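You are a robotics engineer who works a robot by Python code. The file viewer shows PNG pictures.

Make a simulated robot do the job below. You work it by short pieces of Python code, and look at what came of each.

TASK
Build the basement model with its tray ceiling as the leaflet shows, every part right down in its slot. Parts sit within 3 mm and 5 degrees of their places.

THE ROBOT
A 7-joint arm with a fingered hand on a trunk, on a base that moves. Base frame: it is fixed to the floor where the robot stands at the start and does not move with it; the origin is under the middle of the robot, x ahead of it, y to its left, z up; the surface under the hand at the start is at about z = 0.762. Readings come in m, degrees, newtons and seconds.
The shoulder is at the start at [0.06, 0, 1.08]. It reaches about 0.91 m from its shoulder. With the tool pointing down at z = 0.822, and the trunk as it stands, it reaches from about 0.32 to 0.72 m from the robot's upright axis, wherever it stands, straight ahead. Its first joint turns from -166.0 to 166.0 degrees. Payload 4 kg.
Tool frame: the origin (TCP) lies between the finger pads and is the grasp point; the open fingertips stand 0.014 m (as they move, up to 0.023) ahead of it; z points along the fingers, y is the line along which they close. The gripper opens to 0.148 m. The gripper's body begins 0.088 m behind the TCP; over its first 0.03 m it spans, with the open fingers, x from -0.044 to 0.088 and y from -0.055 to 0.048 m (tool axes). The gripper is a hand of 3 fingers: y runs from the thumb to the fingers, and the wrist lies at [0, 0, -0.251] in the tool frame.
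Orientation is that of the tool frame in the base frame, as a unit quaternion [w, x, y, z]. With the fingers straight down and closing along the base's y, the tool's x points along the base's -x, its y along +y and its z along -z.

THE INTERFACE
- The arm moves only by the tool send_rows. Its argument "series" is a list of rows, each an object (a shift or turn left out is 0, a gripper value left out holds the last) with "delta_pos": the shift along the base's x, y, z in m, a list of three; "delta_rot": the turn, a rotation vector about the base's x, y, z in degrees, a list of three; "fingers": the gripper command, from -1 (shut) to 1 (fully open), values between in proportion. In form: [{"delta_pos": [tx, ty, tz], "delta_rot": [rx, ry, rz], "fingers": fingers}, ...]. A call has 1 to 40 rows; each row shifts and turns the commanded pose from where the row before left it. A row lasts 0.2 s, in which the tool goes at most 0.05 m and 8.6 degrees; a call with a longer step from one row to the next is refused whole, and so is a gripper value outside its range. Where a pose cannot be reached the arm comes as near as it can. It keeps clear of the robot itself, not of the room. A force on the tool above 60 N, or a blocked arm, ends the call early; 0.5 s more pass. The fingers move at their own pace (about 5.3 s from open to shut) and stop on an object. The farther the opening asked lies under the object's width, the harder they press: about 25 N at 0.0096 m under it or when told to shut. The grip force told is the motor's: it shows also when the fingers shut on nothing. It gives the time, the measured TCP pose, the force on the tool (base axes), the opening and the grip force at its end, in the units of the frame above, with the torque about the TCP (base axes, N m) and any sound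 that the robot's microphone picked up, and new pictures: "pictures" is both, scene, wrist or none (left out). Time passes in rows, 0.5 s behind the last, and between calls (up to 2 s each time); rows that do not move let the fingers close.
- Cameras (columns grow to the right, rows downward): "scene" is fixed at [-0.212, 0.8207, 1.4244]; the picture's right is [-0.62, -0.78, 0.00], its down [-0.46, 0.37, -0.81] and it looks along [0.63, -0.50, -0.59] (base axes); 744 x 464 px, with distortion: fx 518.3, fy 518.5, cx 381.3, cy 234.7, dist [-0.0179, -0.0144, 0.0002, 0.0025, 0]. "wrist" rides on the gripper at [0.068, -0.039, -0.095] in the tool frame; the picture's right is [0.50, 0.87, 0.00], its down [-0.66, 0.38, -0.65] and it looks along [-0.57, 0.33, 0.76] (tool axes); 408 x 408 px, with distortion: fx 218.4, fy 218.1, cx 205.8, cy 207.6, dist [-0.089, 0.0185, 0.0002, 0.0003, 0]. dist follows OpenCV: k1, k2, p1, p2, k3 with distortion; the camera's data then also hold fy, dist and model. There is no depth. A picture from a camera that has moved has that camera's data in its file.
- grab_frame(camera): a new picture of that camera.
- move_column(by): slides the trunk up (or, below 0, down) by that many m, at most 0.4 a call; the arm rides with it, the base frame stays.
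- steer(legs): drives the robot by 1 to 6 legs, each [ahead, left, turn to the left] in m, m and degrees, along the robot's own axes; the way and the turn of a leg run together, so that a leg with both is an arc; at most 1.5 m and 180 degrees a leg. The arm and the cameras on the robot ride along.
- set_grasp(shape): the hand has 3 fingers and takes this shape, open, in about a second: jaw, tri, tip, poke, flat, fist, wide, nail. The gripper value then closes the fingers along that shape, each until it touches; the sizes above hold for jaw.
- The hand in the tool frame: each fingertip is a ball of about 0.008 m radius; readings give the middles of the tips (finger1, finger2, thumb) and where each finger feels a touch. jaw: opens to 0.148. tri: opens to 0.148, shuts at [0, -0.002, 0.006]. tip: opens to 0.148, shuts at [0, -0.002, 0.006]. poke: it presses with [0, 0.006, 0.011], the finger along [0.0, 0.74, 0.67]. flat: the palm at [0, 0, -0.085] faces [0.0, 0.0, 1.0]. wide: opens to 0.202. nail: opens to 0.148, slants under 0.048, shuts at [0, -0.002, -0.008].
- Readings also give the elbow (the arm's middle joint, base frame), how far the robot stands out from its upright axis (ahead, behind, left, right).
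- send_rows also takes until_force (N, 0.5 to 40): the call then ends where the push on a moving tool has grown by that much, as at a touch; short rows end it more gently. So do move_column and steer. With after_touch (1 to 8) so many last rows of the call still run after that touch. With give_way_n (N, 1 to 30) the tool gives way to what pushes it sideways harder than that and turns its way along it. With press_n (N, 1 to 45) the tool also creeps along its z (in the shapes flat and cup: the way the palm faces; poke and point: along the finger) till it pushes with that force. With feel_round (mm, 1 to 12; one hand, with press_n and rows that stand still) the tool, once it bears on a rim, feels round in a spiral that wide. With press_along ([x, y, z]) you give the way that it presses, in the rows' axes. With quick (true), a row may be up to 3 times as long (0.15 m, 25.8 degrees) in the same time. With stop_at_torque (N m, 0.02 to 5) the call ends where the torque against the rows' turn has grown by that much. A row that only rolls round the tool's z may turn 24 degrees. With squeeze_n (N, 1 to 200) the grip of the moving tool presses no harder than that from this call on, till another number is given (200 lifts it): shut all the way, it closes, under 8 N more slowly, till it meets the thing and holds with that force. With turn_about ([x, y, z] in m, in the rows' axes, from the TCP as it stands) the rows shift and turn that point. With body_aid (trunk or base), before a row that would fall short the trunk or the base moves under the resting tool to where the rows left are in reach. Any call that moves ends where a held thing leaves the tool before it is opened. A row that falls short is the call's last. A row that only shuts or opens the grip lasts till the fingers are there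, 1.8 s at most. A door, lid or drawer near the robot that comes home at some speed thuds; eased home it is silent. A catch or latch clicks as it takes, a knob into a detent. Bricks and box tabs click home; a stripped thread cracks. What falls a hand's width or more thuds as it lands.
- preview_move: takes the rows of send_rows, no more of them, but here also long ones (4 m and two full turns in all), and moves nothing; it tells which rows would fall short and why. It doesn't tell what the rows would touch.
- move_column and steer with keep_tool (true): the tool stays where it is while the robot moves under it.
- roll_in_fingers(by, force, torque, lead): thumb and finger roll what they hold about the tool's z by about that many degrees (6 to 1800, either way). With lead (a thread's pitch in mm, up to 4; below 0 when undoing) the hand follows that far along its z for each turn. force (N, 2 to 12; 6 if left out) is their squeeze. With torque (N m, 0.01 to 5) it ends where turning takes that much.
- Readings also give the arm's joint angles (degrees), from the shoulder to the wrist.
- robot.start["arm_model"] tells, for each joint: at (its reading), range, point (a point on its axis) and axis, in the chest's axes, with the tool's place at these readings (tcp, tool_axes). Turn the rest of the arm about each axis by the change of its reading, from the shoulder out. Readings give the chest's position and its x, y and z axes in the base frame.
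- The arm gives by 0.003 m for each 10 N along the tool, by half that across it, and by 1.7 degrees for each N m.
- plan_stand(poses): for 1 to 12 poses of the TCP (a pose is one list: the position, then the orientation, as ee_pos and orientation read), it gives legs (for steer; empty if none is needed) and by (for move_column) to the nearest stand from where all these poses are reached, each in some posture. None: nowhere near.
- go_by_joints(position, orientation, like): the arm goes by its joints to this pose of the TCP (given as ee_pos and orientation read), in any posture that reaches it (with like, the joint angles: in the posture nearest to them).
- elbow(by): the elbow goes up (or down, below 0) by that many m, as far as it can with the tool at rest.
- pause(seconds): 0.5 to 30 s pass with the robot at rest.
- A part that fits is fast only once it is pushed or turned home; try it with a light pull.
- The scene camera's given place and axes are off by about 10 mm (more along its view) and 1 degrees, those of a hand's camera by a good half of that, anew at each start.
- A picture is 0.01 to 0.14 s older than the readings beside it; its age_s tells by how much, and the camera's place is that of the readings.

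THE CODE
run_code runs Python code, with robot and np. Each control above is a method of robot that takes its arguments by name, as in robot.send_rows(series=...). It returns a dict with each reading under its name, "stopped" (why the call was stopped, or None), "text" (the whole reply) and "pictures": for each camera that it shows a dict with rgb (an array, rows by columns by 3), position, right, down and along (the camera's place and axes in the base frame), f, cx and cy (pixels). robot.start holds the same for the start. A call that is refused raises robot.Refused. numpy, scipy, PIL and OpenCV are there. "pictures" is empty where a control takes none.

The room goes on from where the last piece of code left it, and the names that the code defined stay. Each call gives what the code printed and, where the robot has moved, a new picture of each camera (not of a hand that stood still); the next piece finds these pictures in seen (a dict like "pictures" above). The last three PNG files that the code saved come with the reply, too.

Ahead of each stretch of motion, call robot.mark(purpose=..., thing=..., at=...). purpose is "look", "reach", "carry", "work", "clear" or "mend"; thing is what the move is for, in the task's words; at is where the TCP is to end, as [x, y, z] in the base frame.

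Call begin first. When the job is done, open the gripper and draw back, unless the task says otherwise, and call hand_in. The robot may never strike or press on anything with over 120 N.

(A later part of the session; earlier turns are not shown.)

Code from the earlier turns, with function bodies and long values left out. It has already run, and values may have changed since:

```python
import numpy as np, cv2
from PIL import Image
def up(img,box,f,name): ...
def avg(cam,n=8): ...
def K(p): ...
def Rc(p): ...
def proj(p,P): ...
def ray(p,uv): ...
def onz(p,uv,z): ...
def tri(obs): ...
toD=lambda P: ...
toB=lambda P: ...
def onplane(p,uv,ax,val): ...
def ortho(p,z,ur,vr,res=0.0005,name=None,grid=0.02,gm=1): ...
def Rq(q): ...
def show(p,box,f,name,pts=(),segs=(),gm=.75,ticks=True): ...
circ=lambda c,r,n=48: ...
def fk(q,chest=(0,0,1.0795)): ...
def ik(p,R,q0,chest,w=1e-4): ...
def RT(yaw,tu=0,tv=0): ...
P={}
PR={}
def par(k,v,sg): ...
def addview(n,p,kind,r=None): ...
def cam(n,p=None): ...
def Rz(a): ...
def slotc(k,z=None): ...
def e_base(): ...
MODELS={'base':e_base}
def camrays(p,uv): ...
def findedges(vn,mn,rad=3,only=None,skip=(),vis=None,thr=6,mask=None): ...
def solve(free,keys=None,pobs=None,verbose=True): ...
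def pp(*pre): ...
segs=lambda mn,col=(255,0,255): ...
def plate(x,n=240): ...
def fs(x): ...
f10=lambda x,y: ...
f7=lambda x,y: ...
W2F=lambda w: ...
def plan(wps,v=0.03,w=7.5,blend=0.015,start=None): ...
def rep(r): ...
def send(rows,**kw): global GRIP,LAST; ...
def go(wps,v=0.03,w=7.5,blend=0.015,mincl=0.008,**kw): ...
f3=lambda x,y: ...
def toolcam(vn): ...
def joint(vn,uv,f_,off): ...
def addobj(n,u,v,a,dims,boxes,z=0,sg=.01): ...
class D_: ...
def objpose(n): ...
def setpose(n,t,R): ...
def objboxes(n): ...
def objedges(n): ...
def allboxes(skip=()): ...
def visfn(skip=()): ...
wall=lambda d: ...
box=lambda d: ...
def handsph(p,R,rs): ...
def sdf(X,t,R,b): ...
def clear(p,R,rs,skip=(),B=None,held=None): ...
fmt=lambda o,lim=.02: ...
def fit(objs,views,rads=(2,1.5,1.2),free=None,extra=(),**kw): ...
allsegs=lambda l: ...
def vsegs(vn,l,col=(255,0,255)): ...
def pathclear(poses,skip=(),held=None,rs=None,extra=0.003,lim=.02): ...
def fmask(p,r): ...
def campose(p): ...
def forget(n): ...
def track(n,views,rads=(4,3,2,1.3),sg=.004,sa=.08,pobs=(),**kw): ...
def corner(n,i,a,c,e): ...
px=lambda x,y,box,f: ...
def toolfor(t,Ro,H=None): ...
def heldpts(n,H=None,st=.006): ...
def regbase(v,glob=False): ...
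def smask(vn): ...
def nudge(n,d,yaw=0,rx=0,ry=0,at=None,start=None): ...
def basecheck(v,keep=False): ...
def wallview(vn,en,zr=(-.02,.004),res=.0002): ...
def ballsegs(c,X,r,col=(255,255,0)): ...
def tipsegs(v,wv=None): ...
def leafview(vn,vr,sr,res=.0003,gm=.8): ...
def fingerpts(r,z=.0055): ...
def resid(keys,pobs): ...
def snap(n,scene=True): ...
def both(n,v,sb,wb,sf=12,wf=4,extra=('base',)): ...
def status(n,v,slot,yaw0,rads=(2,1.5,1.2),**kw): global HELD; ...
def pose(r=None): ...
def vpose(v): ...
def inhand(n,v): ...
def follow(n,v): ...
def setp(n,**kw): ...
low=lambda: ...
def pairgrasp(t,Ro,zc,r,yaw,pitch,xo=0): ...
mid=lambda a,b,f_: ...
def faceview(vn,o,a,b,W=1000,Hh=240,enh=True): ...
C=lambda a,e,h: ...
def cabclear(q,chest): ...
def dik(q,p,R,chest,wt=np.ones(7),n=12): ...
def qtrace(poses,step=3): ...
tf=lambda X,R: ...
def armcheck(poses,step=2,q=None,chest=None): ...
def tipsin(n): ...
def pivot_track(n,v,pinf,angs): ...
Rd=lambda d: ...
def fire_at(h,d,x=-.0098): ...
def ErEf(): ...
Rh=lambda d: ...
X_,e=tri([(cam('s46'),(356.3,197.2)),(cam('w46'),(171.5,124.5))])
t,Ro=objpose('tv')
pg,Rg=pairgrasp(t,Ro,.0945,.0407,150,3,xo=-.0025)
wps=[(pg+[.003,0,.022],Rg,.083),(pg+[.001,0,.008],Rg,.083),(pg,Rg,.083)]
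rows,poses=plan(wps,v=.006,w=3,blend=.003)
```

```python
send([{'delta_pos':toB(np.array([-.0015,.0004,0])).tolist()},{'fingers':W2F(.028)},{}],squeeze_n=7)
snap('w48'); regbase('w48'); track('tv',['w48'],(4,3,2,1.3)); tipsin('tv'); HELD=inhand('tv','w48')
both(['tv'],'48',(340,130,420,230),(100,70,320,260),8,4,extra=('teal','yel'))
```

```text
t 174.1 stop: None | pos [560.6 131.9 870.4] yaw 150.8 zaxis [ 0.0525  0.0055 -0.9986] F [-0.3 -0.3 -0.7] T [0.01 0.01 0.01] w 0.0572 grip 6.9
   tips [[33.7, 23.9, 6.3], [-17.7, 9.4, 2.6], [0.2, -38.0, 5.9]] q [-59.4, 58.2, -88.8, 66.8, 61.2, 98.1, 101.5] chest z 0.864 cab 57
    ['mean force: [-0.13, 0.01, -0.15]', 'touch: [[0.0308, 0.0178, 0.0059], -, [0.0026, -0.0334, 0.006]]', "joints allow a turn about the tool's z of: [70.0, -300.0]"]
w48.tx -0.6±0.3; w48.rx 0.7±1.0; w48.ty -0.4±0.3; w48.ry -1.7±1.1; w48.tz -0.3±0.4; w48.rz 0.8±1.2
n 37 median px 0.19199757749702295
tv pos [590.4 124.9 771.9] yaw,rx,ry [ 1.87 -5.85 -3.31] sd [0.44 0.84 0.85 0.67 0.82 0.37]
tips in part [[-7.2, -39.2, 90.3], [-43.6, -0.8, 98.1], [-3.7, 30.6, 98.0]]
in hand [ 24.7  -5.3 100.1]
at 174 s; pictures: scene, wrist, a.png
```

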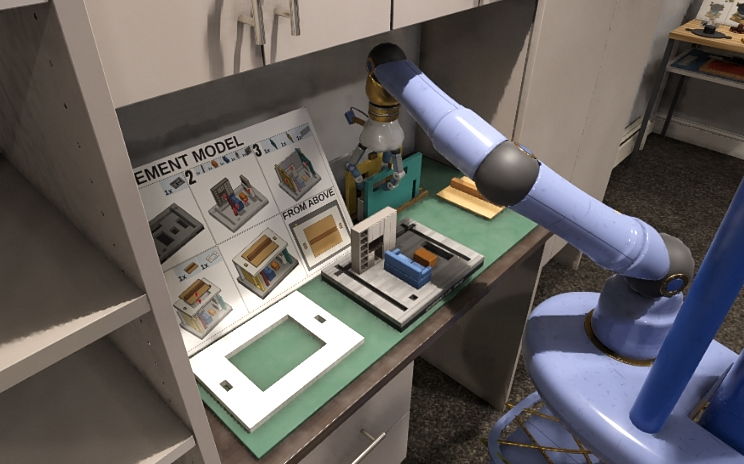

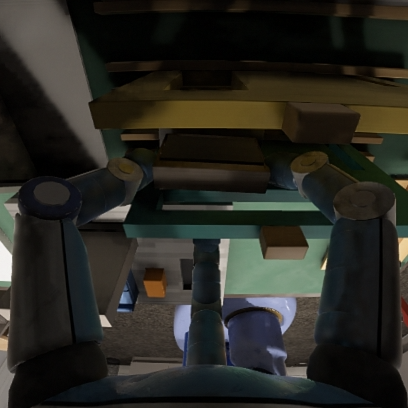

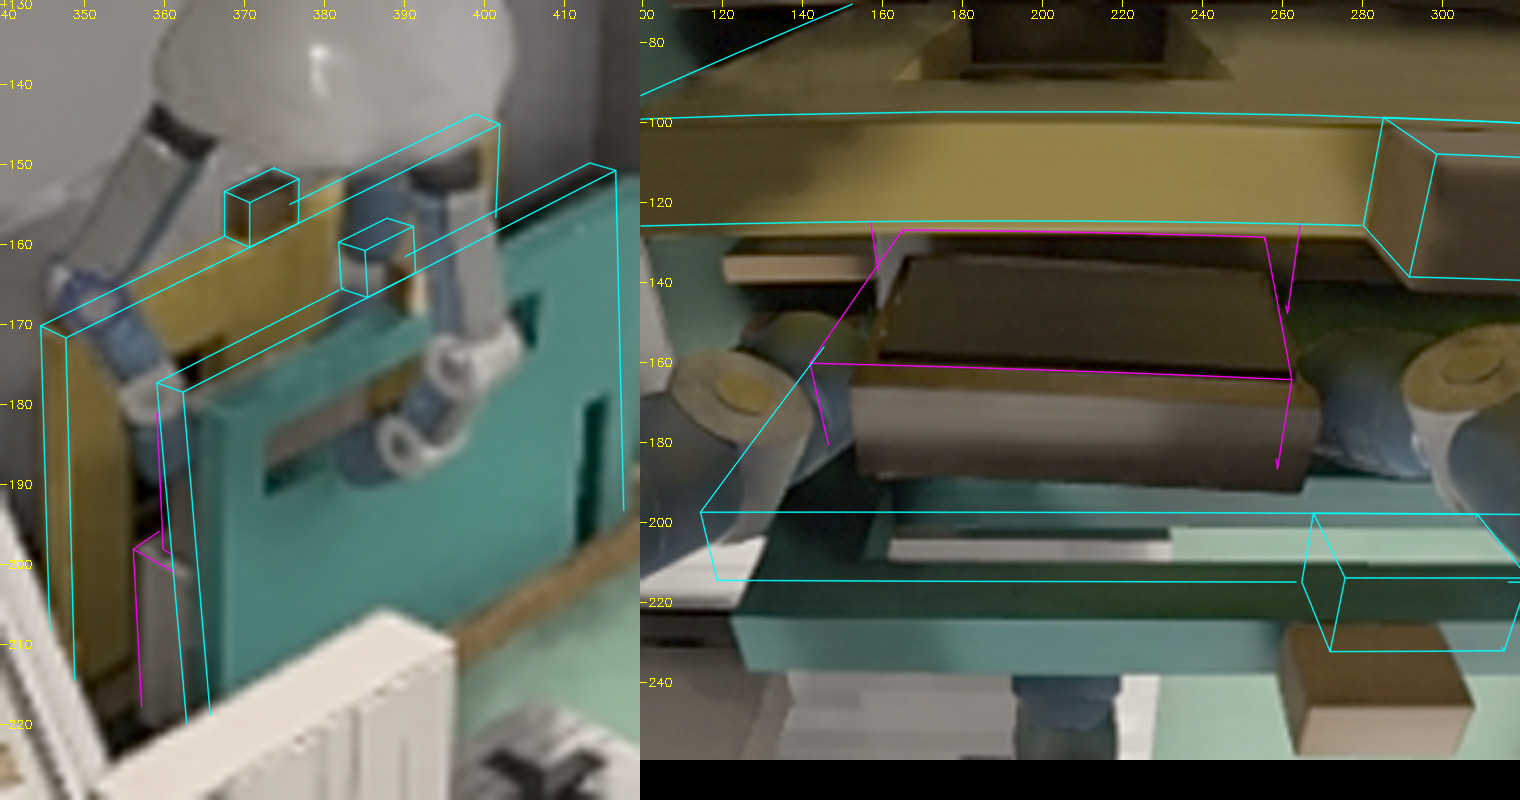

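```python
print(list(MODELS['tv']().keys()))
```

```text
['0.x0y0', '0.z0x0', '0.z0y0', '0.x0y1', '0.z0x1', '0.z0y1', '0.x1y0', '0.z1x0', '0.z1y0', '0.x1y1', '0.z1x1', '0.z1y1', '1.x0y0', '1.z0x0', '1.z0y0', '1.x0y1', '1.z0x1', '1.z0y1', '1.x1y0', '1.z1x0', '1.z1y0', '1.x1y1', '1.z1x1', '1.z1y1']
at 174 s; pictures: none, as the robot has not moved
```

```python
setpose('tv',np.array([.5845,.1309,.7715]),Rz(np.radians(.5)))
po=[('w48',corner('tv',1,1,1,1),(152.5,166.5),.7),('w48',corner('tv',1,1,0,1),(269.7,170.5),.7),('w48',corner('tv',1,0,0,1),(265.2,192.6),.7),('w48',corner('tv',1,0,1,1),(154.5,188),.7),('w48',corner('tv',1,1,1,0),(165,133.5),1.),('w48',corner('tv',1,1,0,0),(254,137),1.),('s48',corner('tv',0,1,1,1),(356.8,197),.7)]
track('tv',['w48'],(1.3,),pobs=po); tipsin('tv'); HELD=inhand('tv','w48')
setpose('teal',np.array([.560,.0876,.7715]),Rz(np.radians(.8))); track('teal',['w48','s48'],(5,3,2,1.3))
both(['tv'],'48',(340,130,420,230),(100,70,320,260),8,4,extra=('teal','yel'))
```

```text
n 50 median px 0.13424066765616494
tv pos [583.6 130.1 771.3] yaw,rx,ry [-1.92 -0.   -1.72] sd [0.38 0.65 0.66 0.51 0.58 0.32]
tips in part [[-0.7, -35.6, 93.9], [-39.8, 0.8, 96.8], [-2.1, 34.8, 94.7]]
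in hand [ 16.2  -6.5 100.4]
n 155 median px 0.1765563236398605
teal pos [559.   87.1 771.7] yaw,rx,ry [ 0.81 -0.32 -1.24] sd [0.28 0.26 0.13 0.11 0.13 0.16]
at 174 s; pictures: a.png
```

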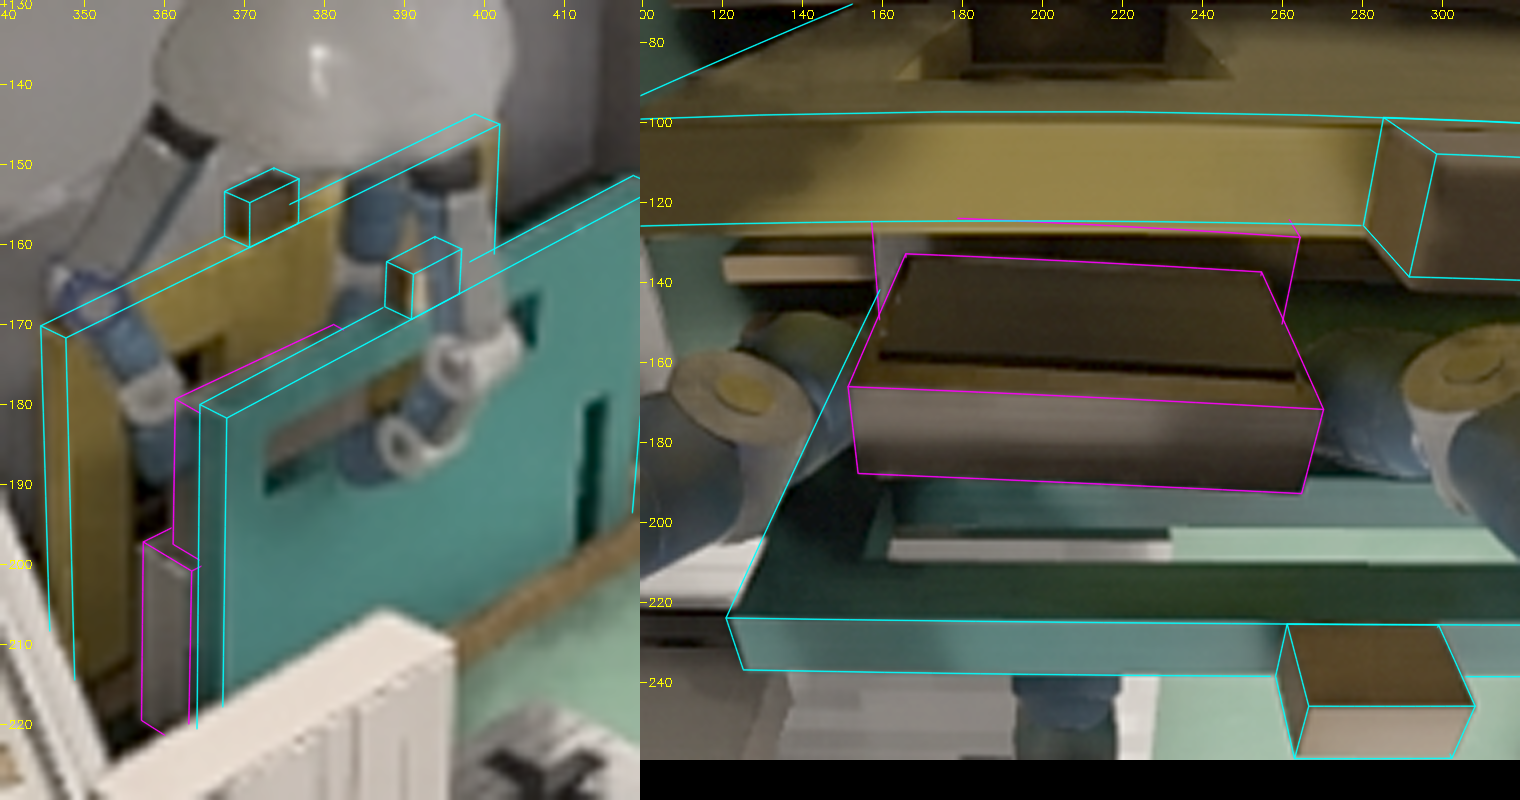

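```python
setpose('teal',np.array([.5592,.0872,.7715]),Rz(np.radians(.8)))
RTV=Rz(P['base.a']+np.pi/2)
robot.mark(purpose='carry',thing='TV unit',at=toB(toolfor(slotc('tv')-[0,0,.01],RTV)[0]).tolist())
p0,R0=pose()
wps=[(p0+[-.0015,0,.004],R0),(p0+[-.0015,-.003,.024],Rz(np.radians(2))@R0)]
rows,poses=plan(wps,v=.006,blend=.003); pathclear(poses,skip=('tv',),held=heldpts('tv'),rs=[.041,.02,.038])
go(wps,v=.006,blend=.003)
snap('w49'); follow('tv','w49'); regbase('w49'); track('tv',['w49','s49'],(2,1.3)); tipsin('tv'); HELD=inhand('tv','w49'); track('teal',['w49','s49'],(4,3,2,1.3))
both(['tv'],'49',(340,130,420,230),(100,70,320,260),8,4,extra=('teal','yel'))
```

```text
clear: room:held@0 -0.1 rails:held@1 0.2 teal:f2@0 3.9 yel:f1@0 10.8
rows 7 cabinet mm [55 47 38 33] min 33 ik err 0.0 q [-58.  56. -89.  63.  60. 101. 101.]
t 176.0 stop: None | pos [558.3 127.8 894.3] yaw 152.3 zaxis [ 0.0562  0.005  -0.9984] F [ 0.3 -0.1  0.6] T [ 0.02  0.02 -0.03] w 0.0569 grip 7.4
   tips [[36.5, 23.8, 5.6], [-17.7, 9.4, 2.6], [0.2, -38.0, 5.9]] q [-58.0, 56.1, -88.7, 63.5, 59.8, 100.5, 101.0] chest z 0.864 cab 33
    ['touch: [[0.0334, 0.0185, 0.0064], -, [0.0031, -0.0339, 0.0059]]', "joints allow a turn about the tool's z of: [70.0, -290.0]"]
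w49.tx -0.4±0.3; w49.rx 1.3±1.0; w49.ty -0.3±0.3; w49.ry -1.6±1.1; w49.tz -0.3±0.4; w49.rz -0.2±1.2
n 89 median px 0.2201149352416318
tv pos [583.  127.4 795.2] yaw,rx,ry [ 0.37  0.05 -2.3 ] sd [0.32 0.28 0.23 0.36 0.26 0.27]
tips in part [[1.0, -37.1, 95.0], [-40.2, 1.0, 97.6], [-2.1, 34.5, 94.8]]
in hand [ 17.2  -7.8 100.7]
n 143 median px 0.13792265610242294
teal pos [559.4  87.7 772.1] yaw,rx,ry [ 0.72 -0.16  0.12] sd [0.3  0.3  0.15 0.1  0.15 0.17]
at 176 s; pictures: scene, wrist, a.png
```

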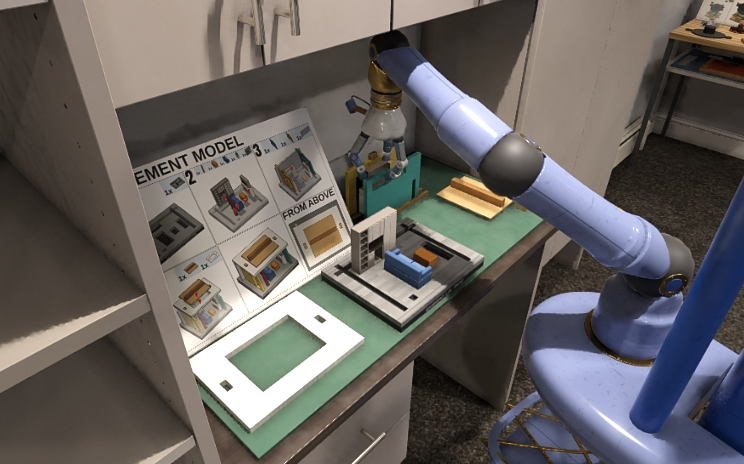

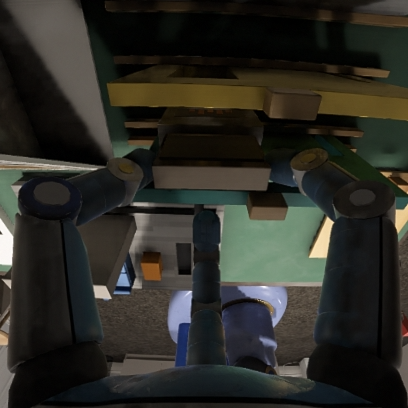

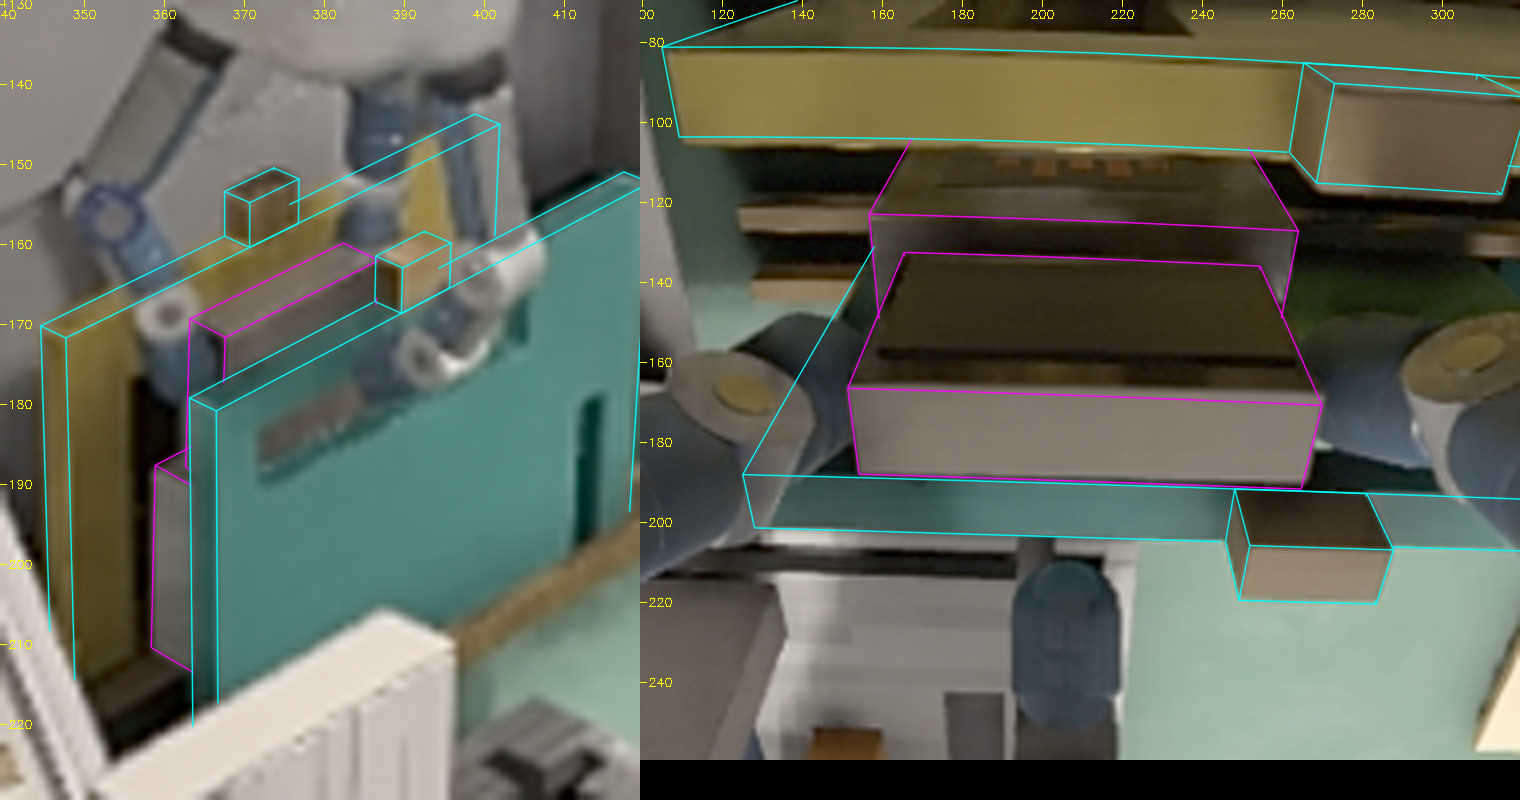

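```python
p0,R0=pose(); ph,Rh_=toolfor(slotc('tv')+[0,0,.009],RTV); print(ph,Rh_[:,2])
wps=[(p0+[.001,-.06,0],R0),(p0+[.0035,-.195,.002],R0),([.49,-.055,.912],RT(165,16)),([.42,.03,.914],RT(205,10)),(ph+[0,-.03,.006],Rh_),(ph,Rh_)]
rows,poses=plan(wps,v=.016,w=6,blend=.008); pathclear(poses,skip=('tv',),held=heldpts('tv'),rs=[.043,.02,.038],lim=.03); qtrace(poses,3); print(robot.preview_move(series=rows)['text'])
```

```text
[0.3812 0.1334 0.9043] [-0.0016  0.0129 -0.9999]
clear: teal:th@0 4.2 plate:held@34 9.0 rails:held@0 10.2 yel:f1@0 14.0 tray:held@18 19.0 room:body@18 20.0 table:held@34 23.0
2 [-56.  55. -89.  65.  59. 100.  97.] 0.0 elbow [0.24 0.18 1.05] wrist [0.55 0.09 1.15] cab 33
5 [-52.  55. -89.  67.  58.  99.  91.] 0.0 elbow [0.25 0.16 1.06] wrist [0.55 0.05 1.15] cab 33
8 [-47.  54. -88.  68.  57.  99.  86.] 0.0 elbow [0.27 0.14 1.06] wrist [0.55 0.   1.15] cab 32
11 [-41.  54. -87.  67.  57.  99.  82.] 0.0 elbow [0.28 0.11 1.06] wrist [ 0.55 -0.04  1.15] cab 31
14 [-47.  50. -91.  78.  56.  93.  72.] 0.0 elbow [0.25 0.13 1.08] wrist [ 0.51 -0.06  1.15] cab 28
17 [ -63.   44. -100.   96.   54.   83.   58.] 0.0 elbow [0.19 0.16 1.11] wrist [ 0.43 -0.05  1.15] cab 25
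20 [ -73.   42. -105.  101.   50.   82.   46.] 0.0 elbow [0.15 0.18 1.12] wrist [ 0.4  -0.03  1.16] cab 24
23 [ -84.   41. -108.  104.   45.   82.   35.] 0.0 elbow [0.12 0.19 1.13] wrist [0.39 0.01 1.16] cab 28
26 [ -91.   39. -109.  105.   41.   83.   25.] 0.0 elbow [0.09 0.19 1.13] wrist [0.38 0.04 1.16] cab 31
29 [ -95.   36. -106.  104.   37.   86.   16.] 0.0 elbow [0.07 0.18 1.14] wrist [0.38 0.07 1.16] cab 30
32 [ -98.   36. -103.  102.   35.   88.   11.] 0.0 elbow [0.06 0.18 1.14] wrist [0.38 0.11 1.16] cab 31
34 [ -99.   37. -101.  101.   37.   88.   13.] 0.0 elbow [0.06 0.19 1.14] wrist [0.38 0.13 1.16] cab 34
every row is in reach
fingertips at the last pose, as now bent (base frame): [[0.392, 0.211, 0.898], [0.362, 0.164, 0.901], [0.323, 0.197, 0.899]]
at 176 s; pictures: scene, wrist
```

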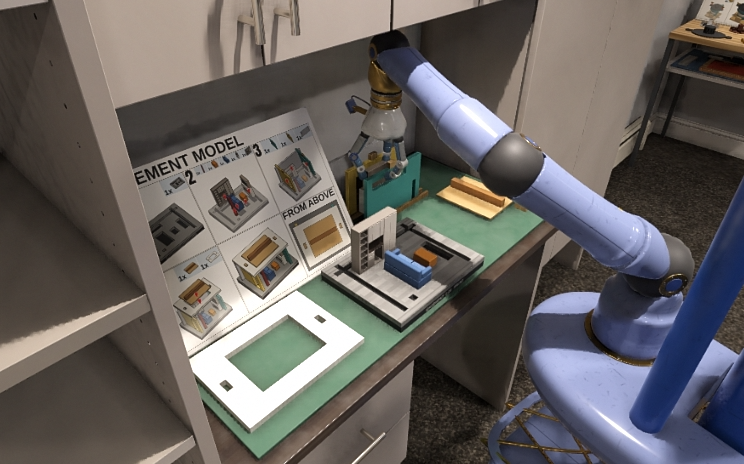

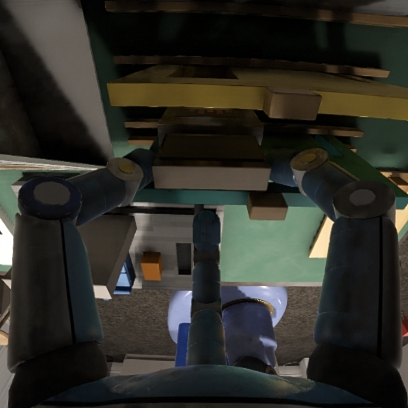

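```python
go(wps,v=.016,w=6,blend=.008)
status('tv','50','tv',90,rads=(3,2,1.5,1.2)); tipsin('tv'); track('teal',['s50'],(2,1.3))
both(['tv'],'50',(390,170,480,280),(60,40,360,300),8,3.4)
```

```text
rows 35 cabinet mm [32 32 32 32 31 31 30 27 25 24 24 26 30 31 30 29 31 34] min 24 ik err 0.0 q [ -99.   37. -101.  101.   37.   88.   13.]
t 183.6 stop: None | pos [380.3 133.9 902.6] yaw -117.4 zaxis [-0.0056  0.0151 -0.9999] F [ 0.3 -0.6 -1. ] T [-0.02  0.   -0.03] w 0.0569 grip 7.4
   tips [[36.5, 23.8, 5.6], [-17.7, 9.4, 2.6], [0.2, -38.0, 5.9]] q [-98.7, 37.7, -102.0, 101.4, 37.5, 88.7, 11.7] chest z 0.8641 cab 35
    ['touch: [[0.0328, 0.0187, 0.0055], -, [0.0031, -0.0337, 0.0064]]', "joints allow a turn about the tool's z of: [180.0, -210.0]"]
w50.tx -0.1±0.3; w50.rx 0.9±1.2; w50.ty -0.1±0.2; w50.ry 0.4±1.1; w50.tz -0.4±0.2; w50.rz -1.0±1.0
n 150 median px 0.18415759368873286
tv pos [382.3 152.5 803.5] yaw,rx,ry [91.78  0.22  1.53] sd [0.22 0.14 0.22 0.26 0.21 0.12]
in hand [ 15.8  -6.6 100.3]
   ERR mm [ 0.37 -1.06  8.6 ] yaw 1.14 tool [381.5 134.  903.5]
tips in part [[-0.6, -36.8, 94.7], [-41.0, 2.2, 96.1], [-2.3, 34.9, 94.4]]
n 63 median px 0.12933538964431174
teal pos [559.3  88.2 772.3] yaw,rx,ry [ 0.88 -0.11  0.01] sd [2.49 2.69 1.74 0.44 0.33 0.5 ]
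at 184 s; pictures: scene, wrist, a.png
```

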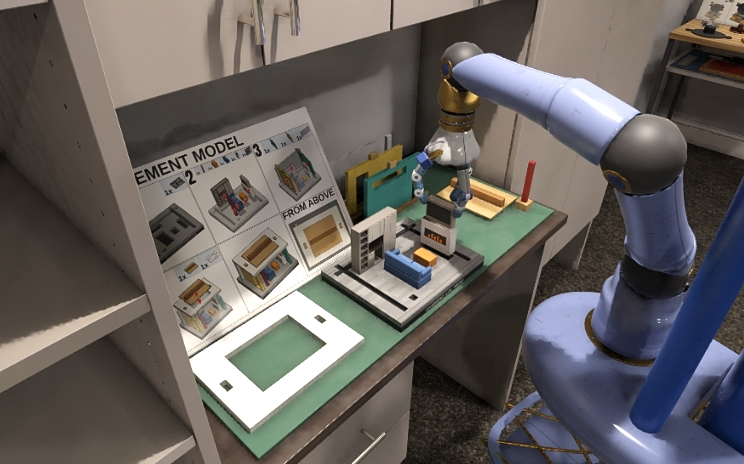

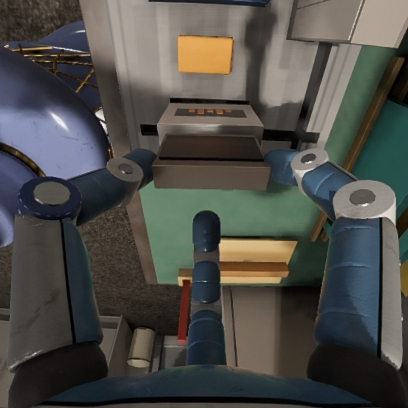

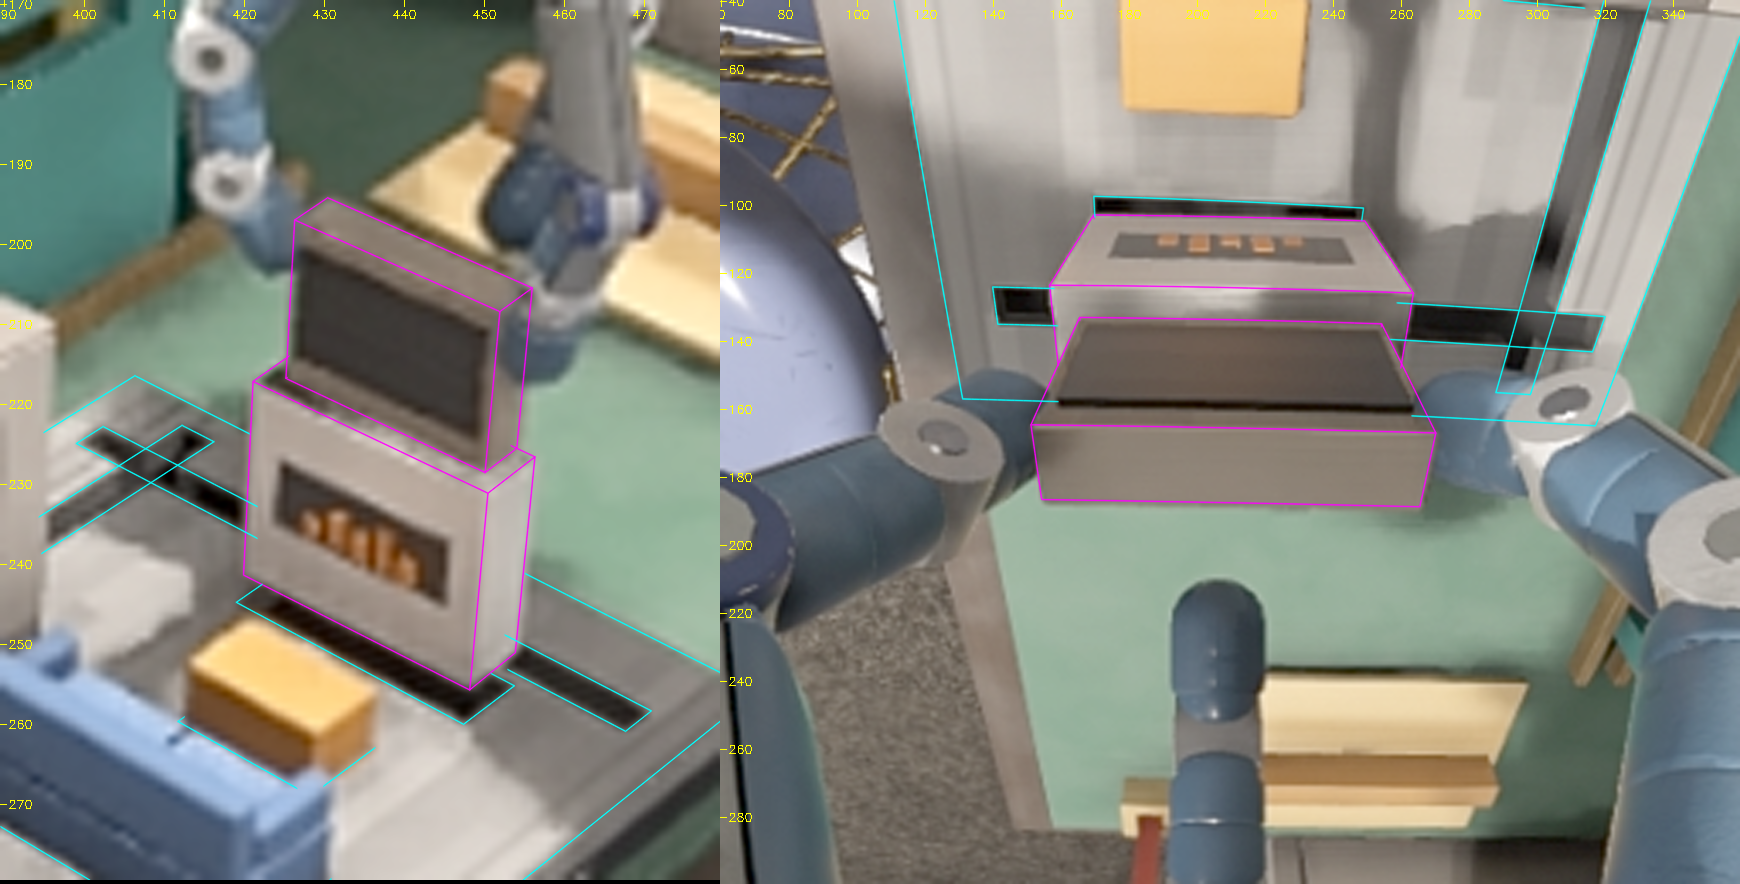

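```python
setpose('teal',np.array([.5594,.0877,.7715]),Rz(np.radians(.75)))
go([toolfor(slotc('tv')+[0,0,.002],RTV)],v=.004)
status('tv','51','tv',90,skip=['0.z0'])
```

```text
rows 4 cabinet mm [35 40] min 35 ik err 0.0 q [ -99.   37. -102.  103.   39.   87.   12.]
t 184.6 stop: None | pos [380.4 132.9 896.6] yaw -118.2 zaxis [-0.0038  0.034  -0.9994] F [-0.5  0.6 -0.3] T [-0.02 -0.04  0.  ] w 0.0569 grip 6.5
   tips [[36.5, 23.8, 5.6], [-17.7, 9.4, 2.6], [0.2, -38.0, 5.9]] q [-98.7, 37.4, -101.9, 103.0, 38.5, 87.6, 11.6] chest z 0.8641 cab 41
    ['touch: [[0.0327, 0.0179, 0.0066], -, [0.0029, -0.0338, 0.0061]]', "joints allow a turn about the tool's z of: [180.0, -210.0]"]
w51.tx -0.3±0.3; w51.rx 0.4±1.2; w51.ty 0.2±0.2; w51.ry -1.4±1.0; w51.tz -1.0±0.2; w51.rz 0.0±1.0
n 131 median px 0.15609187876460315
tv pos [382.2 153.9 797.2] yaw,rx,ry [90.61  0.02  0.37] sd [0.23 0.24 0.25 0.28 0.22 0.21]
in hand [ 15.5  -7.  100.4]
   ERR mm [0.29 0.33 2.39] yaw -0.03 tool [381.4 133.2 897. ]
at 185 s; pictures: scene, wrist
```

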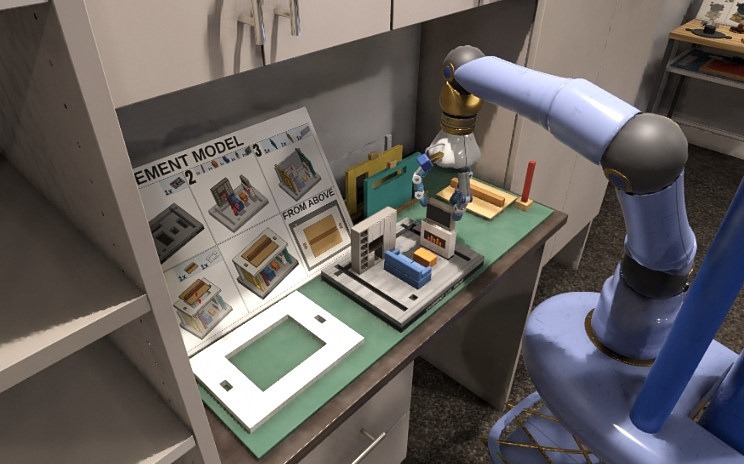

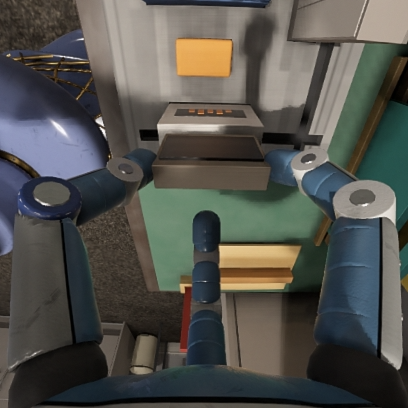

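```python
go([nudge('tv',[-.25,-.25,-2]),nudge('tv',[-.25,-.25,-14.5])],v=.003,blend=0,until_force=3)
status('tv','52','tv',90,rads=(3,2,1.2),skip=['0.z0']); tipsin('tv')
both(['tv'],'52',(390,170,480,280),(60,40,360,300),8,3.4)
```

```text
rows 7 cabinet mm [41 45 50 53] min 42 ik err 0.0 q [ -98.   38. -101.  105.   39.   86.   11.]
t 186.6 stop: stopped in row 7: the force on the tool changed by as much as was asked; the commanded pose now lies on the row's line, as far along as the tool got | pos [379.7 131.  884.8] yaw -118.2 zaxis [-0.0029  0.0367 -0.9993] F [ 0.3 -0.5  1.2] T [ 0.02 -0.   -0.02] w 0.0569 grip 6.9
   tips [[36.5, 23.8, 5.6], [-17.7, 9.4, 2.6], [-0.2, -38.7, 5.9]] q [-98.8, 37.7, -101.2, 105.0, 39.0, 85.7, 11.0] chest z 0.8641 cab 53
    ['touch: [[0.0325, 0.0177, 0.0057], -, [0.003, -0.0339, 0.0062]]', "joints allow a turn about the tool's z of: [180.0, -210.0]", "stopped in row 7: the force on the tool changed by as much as was asked; the commanded pose now lies on the row's line, as far along as the tool got"]
w52.tx 0.9±0.3; w52.rx 1.7±1.2; w52.ty 0.4±0.2; w52.ry 1.9±1.1; w52.tz -1.5±0.2; w52.rz -1.3±1.0
n 131 median px 0.21323195249003196
tv pos [381.1 153.7 785.2] yaw,rx,ry [90.29  0.05 -0.21] sd [0.26 0.26 0.26 0.29 0.24 0.22]
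in hand [ 17.2  -7.  100.6]
   ERR mm [-0.83  0.18 -9.65] yaw -0.36 tool [379.6 131.7 885.1]
tips in part [[-0.7, -36.6, 94.9], [-41.6, 1.9, 96.7], [-3.1, 35.9, 94.8]]
at 187 s; pictures: scene, wrist, a.png
```

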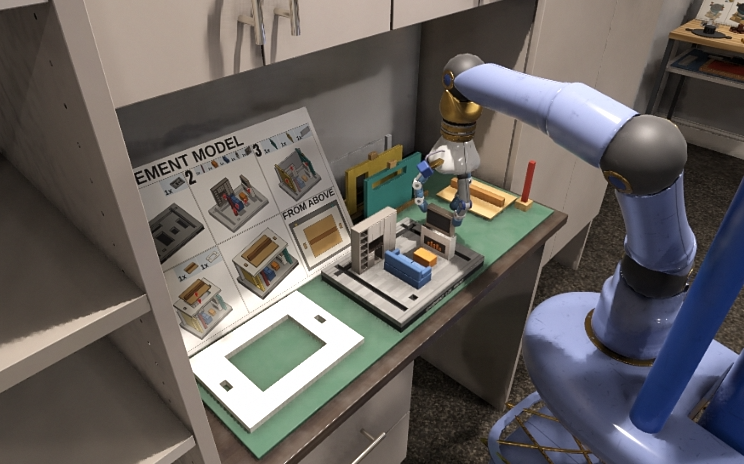

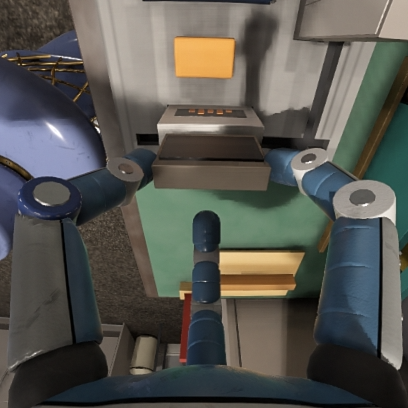

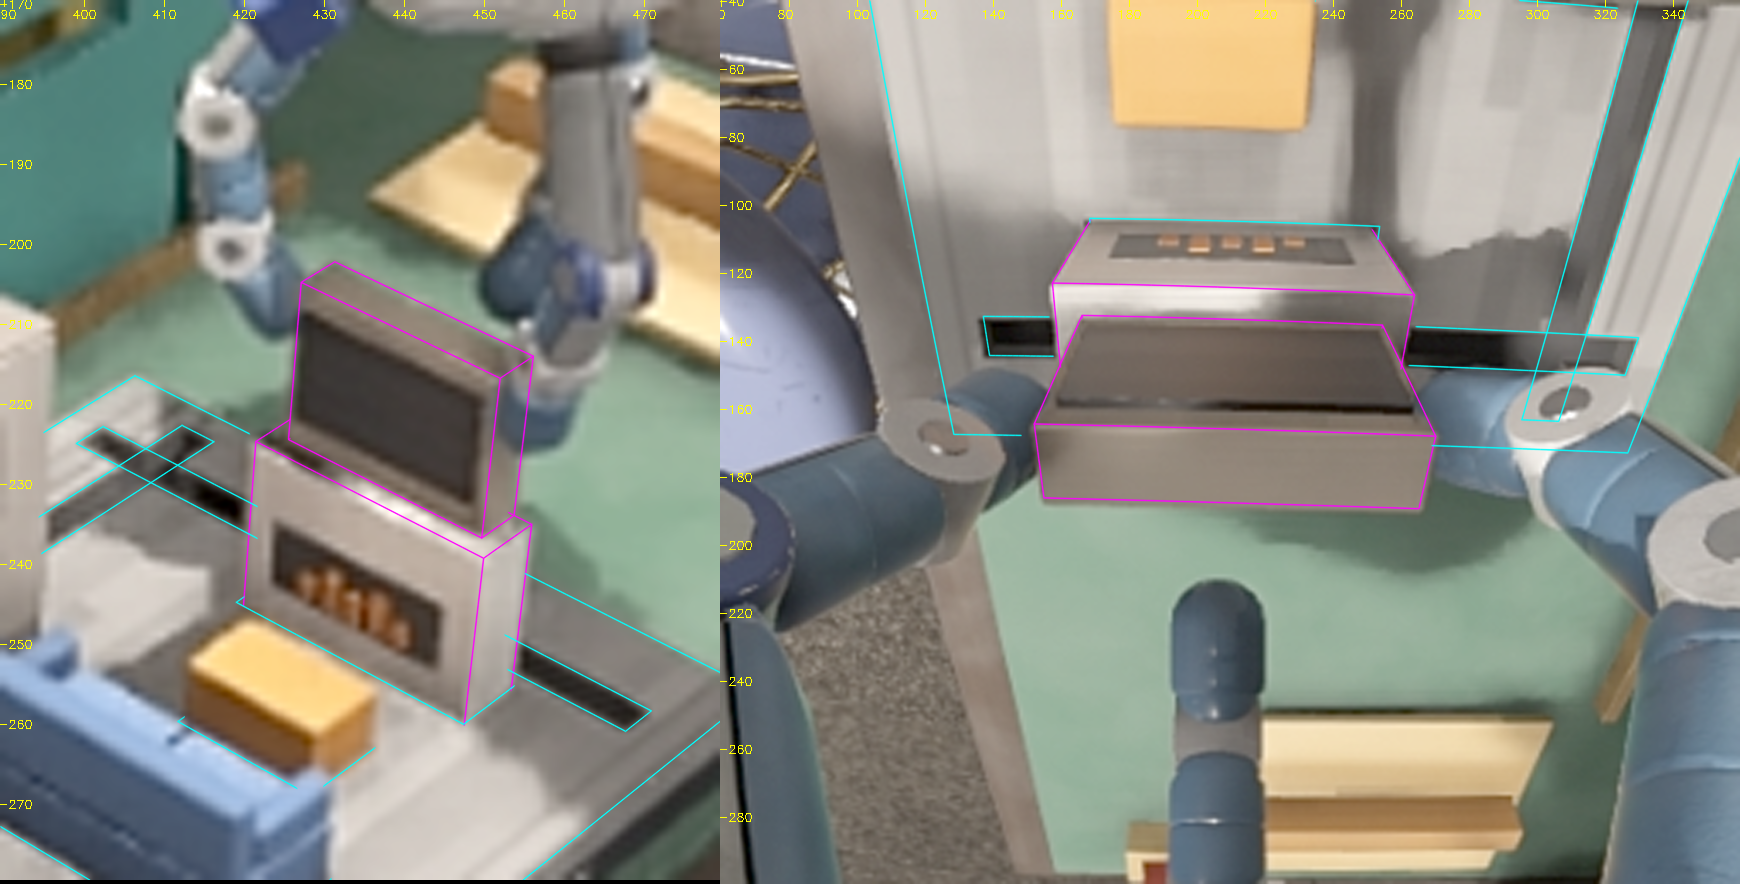

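```python
robot.mark(purpose='clear',thing='TV unit',at=toB(pose()[0]).tolist())
send([{'fingers':W2F(.086)}])
snap('w53'); regbase('w53'); track('tv',['w53','s53'],(2,1.3),skip=['0.z0']); tipsin('tv'); print((objpose('tv')[0]-slotc('tv'))*1000)
pp('post'); pp('hold'); print(objboxes('post'),objboxes('hold'))
ims=[]
for v,h in (('s53',35),('w38',70),('w50',70),('w33',70),('w2',70),('w11',70)):
    c=cam(v); q=proj(c,toB(np.array([.358,-.143,.83])))[0]; x0=int(np.clip(q[0]-h,0,c['rgb'].shape[1]-2*h)); y0=int(np.clip(q[1]-h,0,c['rgb'].shape[0]-2*h))
    ims.append(show(c,(x0,y0,x0+2*h,y0+2*h),280//h,None,segs=vsegs(v,['post','hold']),gm=.7))
Image.fromarray(np.vstack([np.hstack(ims[:3]),np.hstack(ims[3:])])).save('a.png')
```

```text
t 188.0 stop: None | pos [379.7 130.9 884.4] yaw -118.2 zaxis [-0.0047  0.0357 -0.9993] F [-0.5 -0.  -0.6] T [-0.04  0.02  0.03] w 0.0866 grip 0.0
   tips [[45.6, 26.0, 5.9], [-42.7, 25.3, 6.4], [-0.2, -50.8, 6.1]] q [-98.8, 37.7, -101.1, 105.0, 39.0, 85.7, 11.0] chest z 0.8641 cab 53
    ['mean force: [-0.15, -0.09, 0.6]', "joints allow a turn about the tool's z of: [180.0, -210.0]"]
w53.tx 0.9±0.3; w53.rx 1.8±1.2; w53.ty 0.5±0.2; w53.ry 1.2±1.1; w53.tz -1.5±0.2; w53.rz -0.4±1.1
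n 139 median px 0.25464983967241334
tv pos [381.  153.6 785. ] yaw,rx,ry [90.06  0.22 -0.01] sd [0.25 0.26 0.25 0.29 0.21 0.21]
tips in part [[6.1, -42.7, 94.7], [-71.3, -0.2, 91.6], [2.2, 46.6, 94.5]]
[-0.9654  0.0558 -9.8446]
post.u 357.5±0.0; post.v -143.5±0.0; post.a 0.0±0.0; post.z 0.0±0.0; post.rx 0.0±0.0; post.ry 0.0±0.0; post.x 10.0±0.0; post.y 10.0±0.0; post.h 120.3±0.0
hold.u 357.5±0.0; hold.v -143.5±0.0; hold.a 0.0±0.0; hold.z 0.0±0.0; hold.rx 0.0±0.0; hold.ry 0.0±0.0; hold.x 28.0±0.0; hold.y 28.0±0.0; hold.h 20.3±0.0
[[-0.005   0.005  -0.005   0.005   0.      0.1203]] [[-0.014   0.014  -0.014   0.014   0.      0.0203]]
at 188 s; pictures: scene, wrist, a.png
```

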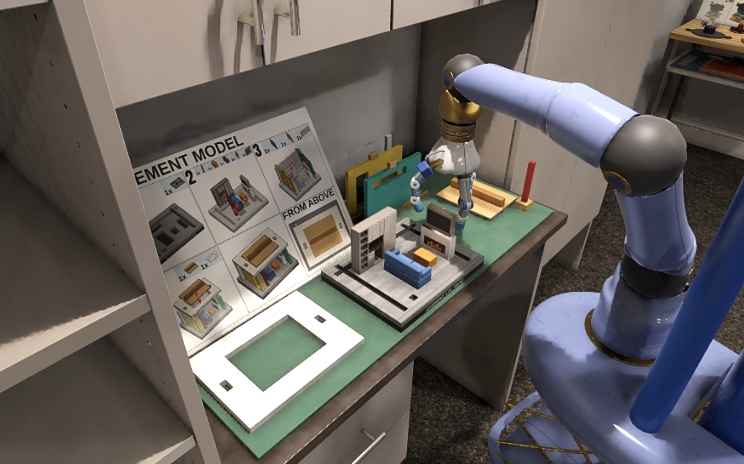

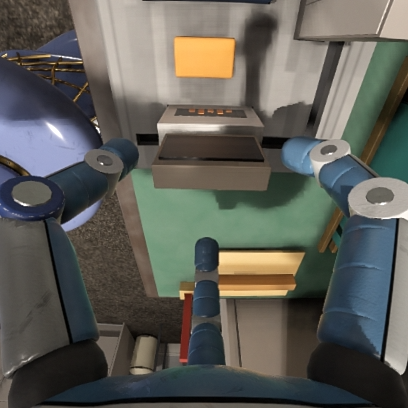

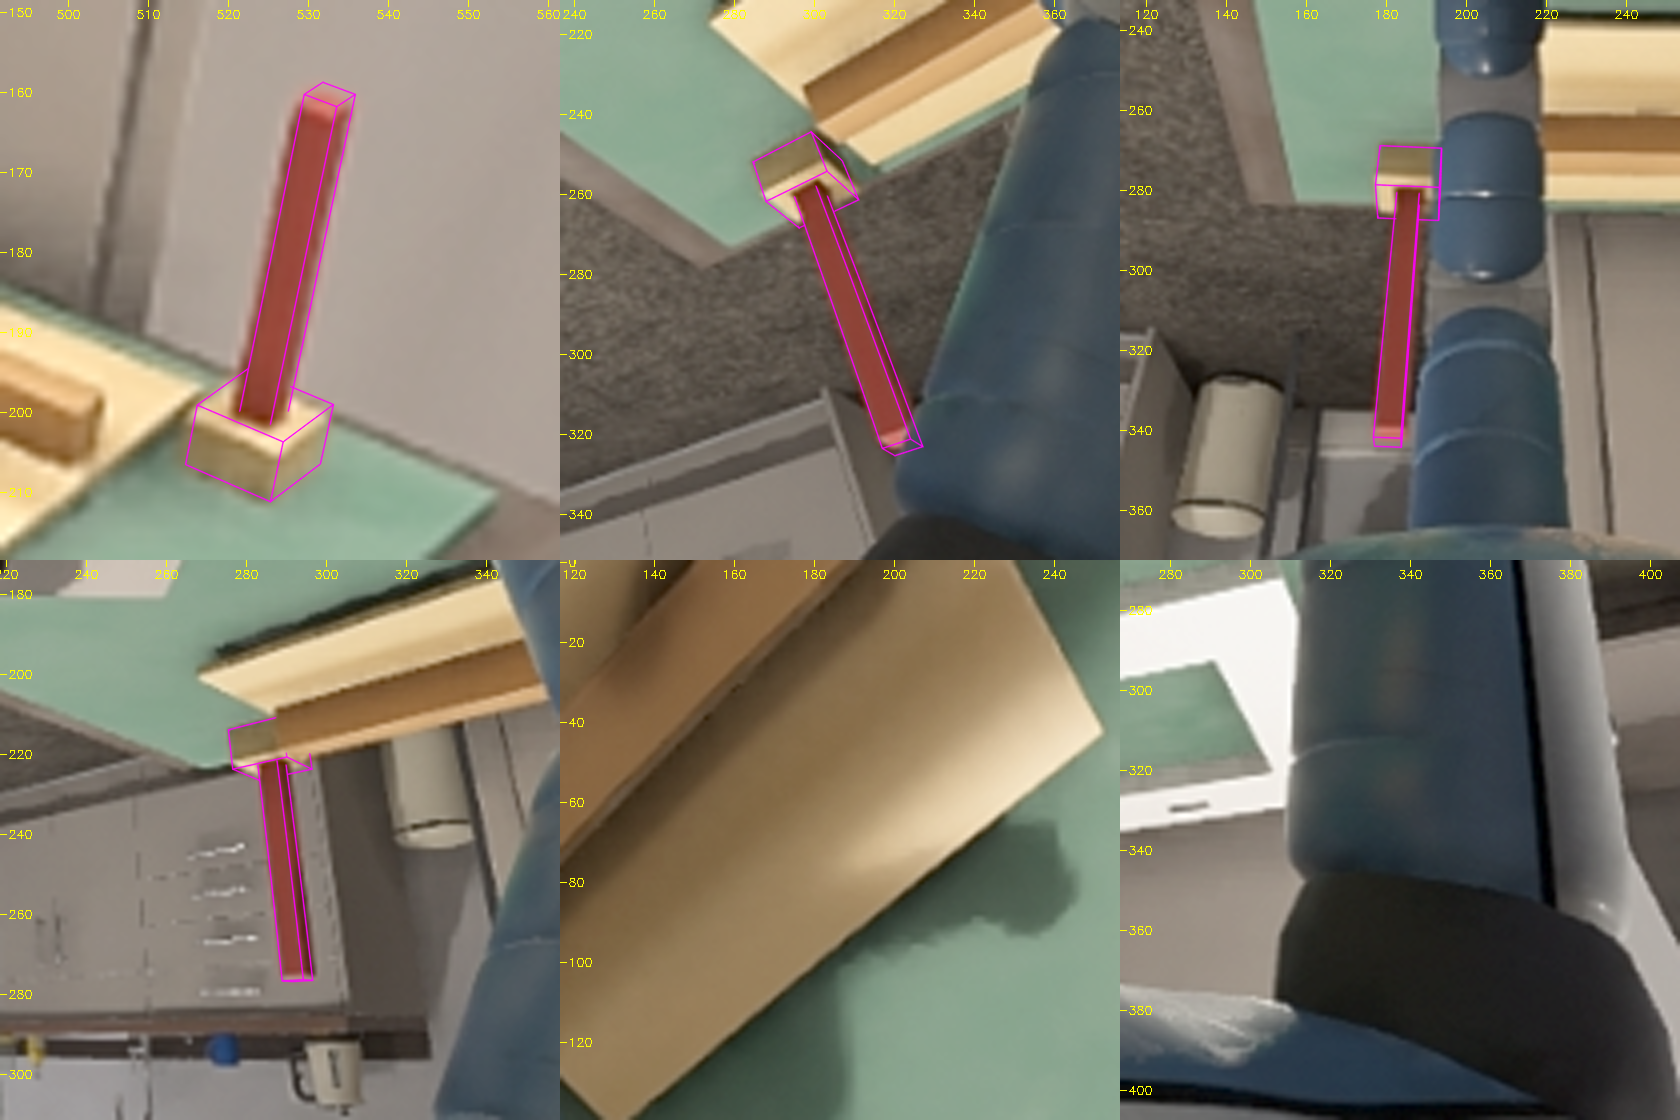

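```python
setpose('tv',slotc('tv')+[-.0005,0,-.01],RTV)
for n,ks in (('post',dict(u=.003,v=.003,a=.1,x=.001,y=.001,h=.003)),('hold',dict(u=.003,v=.003,a=.1,x=.002,y=.002,h=.003))):
    for k,s_ in ks.items(): PR[n+'.'+k]=(P[n+'.'+k],s_)
P['post.h']=.118; P['hold.h']=.017
fit(['post','hold'],['s53','w38','w50','w33'],(2,1.5,1.2)); pp('post'); pp('hold'); forget('post'); forget('hold')
t,Ro=objpose('post'); p0,R0=pose(); ya=np.degrees(P['hold.a'])
pg=t+[0,0,.085]; Rg=RT(-90+ya)
wps=[(p0+[0,0,.028],R0,.086),([.36,.06,.916],RT(-110,3),.075),(pg+[0,.015,.060],Rg,.05),(pg+[0,0,.04],Rg,.05)]
rows,poses=plan(wps,v=.022,w=6,blend=.008); pathclear(poses,lim=.03); qtrace(poses,3)
```

```text
n 175 median px 0.2098941645474573
post.u 358.3±0.1; post.v -143.2±0.3; post.a 119.6±34.3; post.z 0.0±0.0; post.rx 0.0±0.0; post.ry 0.0±0.0; post.x 11.8±0.3; post.y 9.4±0.6; post.h 117.9±0.3
hold.u 358.0±0.2; hold.v -141.6±0.4; hold.a -15.9±15.0; hold.z 0.0±0.0; hold.rx 0.0±0.0; hold.ry 0.0±0.0; hold.x 28.9±0.4; hold.y 29.9±0.6; hold.h 17.7±0.3
clear: tv:f1@0 6.1 post:f2@14 14.2 room:body@16 26.1
2 [-100.   36. -105.  103.   36.   88.    9.] 0.0 elbow [0.06 0.18 1.14] wrist [0.37 0.11 1.16] cab 32
5 [-106.   32. -114.  109.   30.   83.   -3.] 0.0 elbow [0.04 0.16 1.16] wrist [0.35 0.06 1.17] cab 44
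8 [-102.   25. -115.  110.   24.   81.  -13.] 0.0 elbow [0.05 0.13 1.18] wrist [ 0.35 -0.01  1.17] cab 42
11 [ -97.   17. -114.  108.   16.   79.  -22.] 0.0 elbow [0.07 0.08 1.19] wrist [ 0.35 -0.07  1.17] cab 40
14 [ -91.    6. -108.  105.    6.   77.  -26.] 0.0 elbow [0.07 0.02 1.2 ] wrist [ 0.36 -0.13  1.16] cab 41
16 [ -90.    1. -106.  106.    1.   74.  -23.] 0.0 elbow [ 0.06 -0.01  1.2 ] wrist [ 0.36 -0.14  1.15] cab 55
at 188 s; pictures: none, as the robot has not moved
```

```python
P['post.a']=0.; P['post.x']=P['post.y']=.0114; P['post.v']=-.1425
t,Ro=objpose('post'); pg=t+[0,0,.085]; Rg=RT(-90)
wps=[(p0+[0,0,.028],R0,.086),([.36,.06,.916],RT(-110,3),.075),(pg+[0,.015,.058],Rg,.044),(pg+[0,0,.035],Rg,.044)]
robot.mark(purpose='reach',thing='post',at=toB(pg).tolist())
go(wps,v=.022,w=6,blend=.008)
snap('w54')
both(['post','hold'],'54',(490,120,570,220),(100,60,320,280),8,4,extra=('tray',))
```

```text
rows 17 cabinet mm [44 32 41 43 42 41 41 44 58] min 32 ik err 0.0 q [ -91.    1. -106.  107.    1.   73.  -23.]
t 191.9 stop: None | pos [ 358.9 -142.8  892.1] yaw -90.3 zaxis [ 0.0021  0.0098 -0.9999] F [ 1.   0.6 -0.7] T [-0.02  0.04  0.01] w 0.0434 grip 0.0
   tips [[24.9, 15.0, 6.1], [-25.6, 14.1, 5.8], [-0.2, -30.6, 7.1]] q [-89.9, -0.1, -105.0, 106.8, 0.6, 73.3, -23.0] chest z 0.8638 cab 59
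    ["joints allow a turn about the tool's z of: [250.0, -210.0]"]
at 192 s; pictures: scene, wrist, a.png
```

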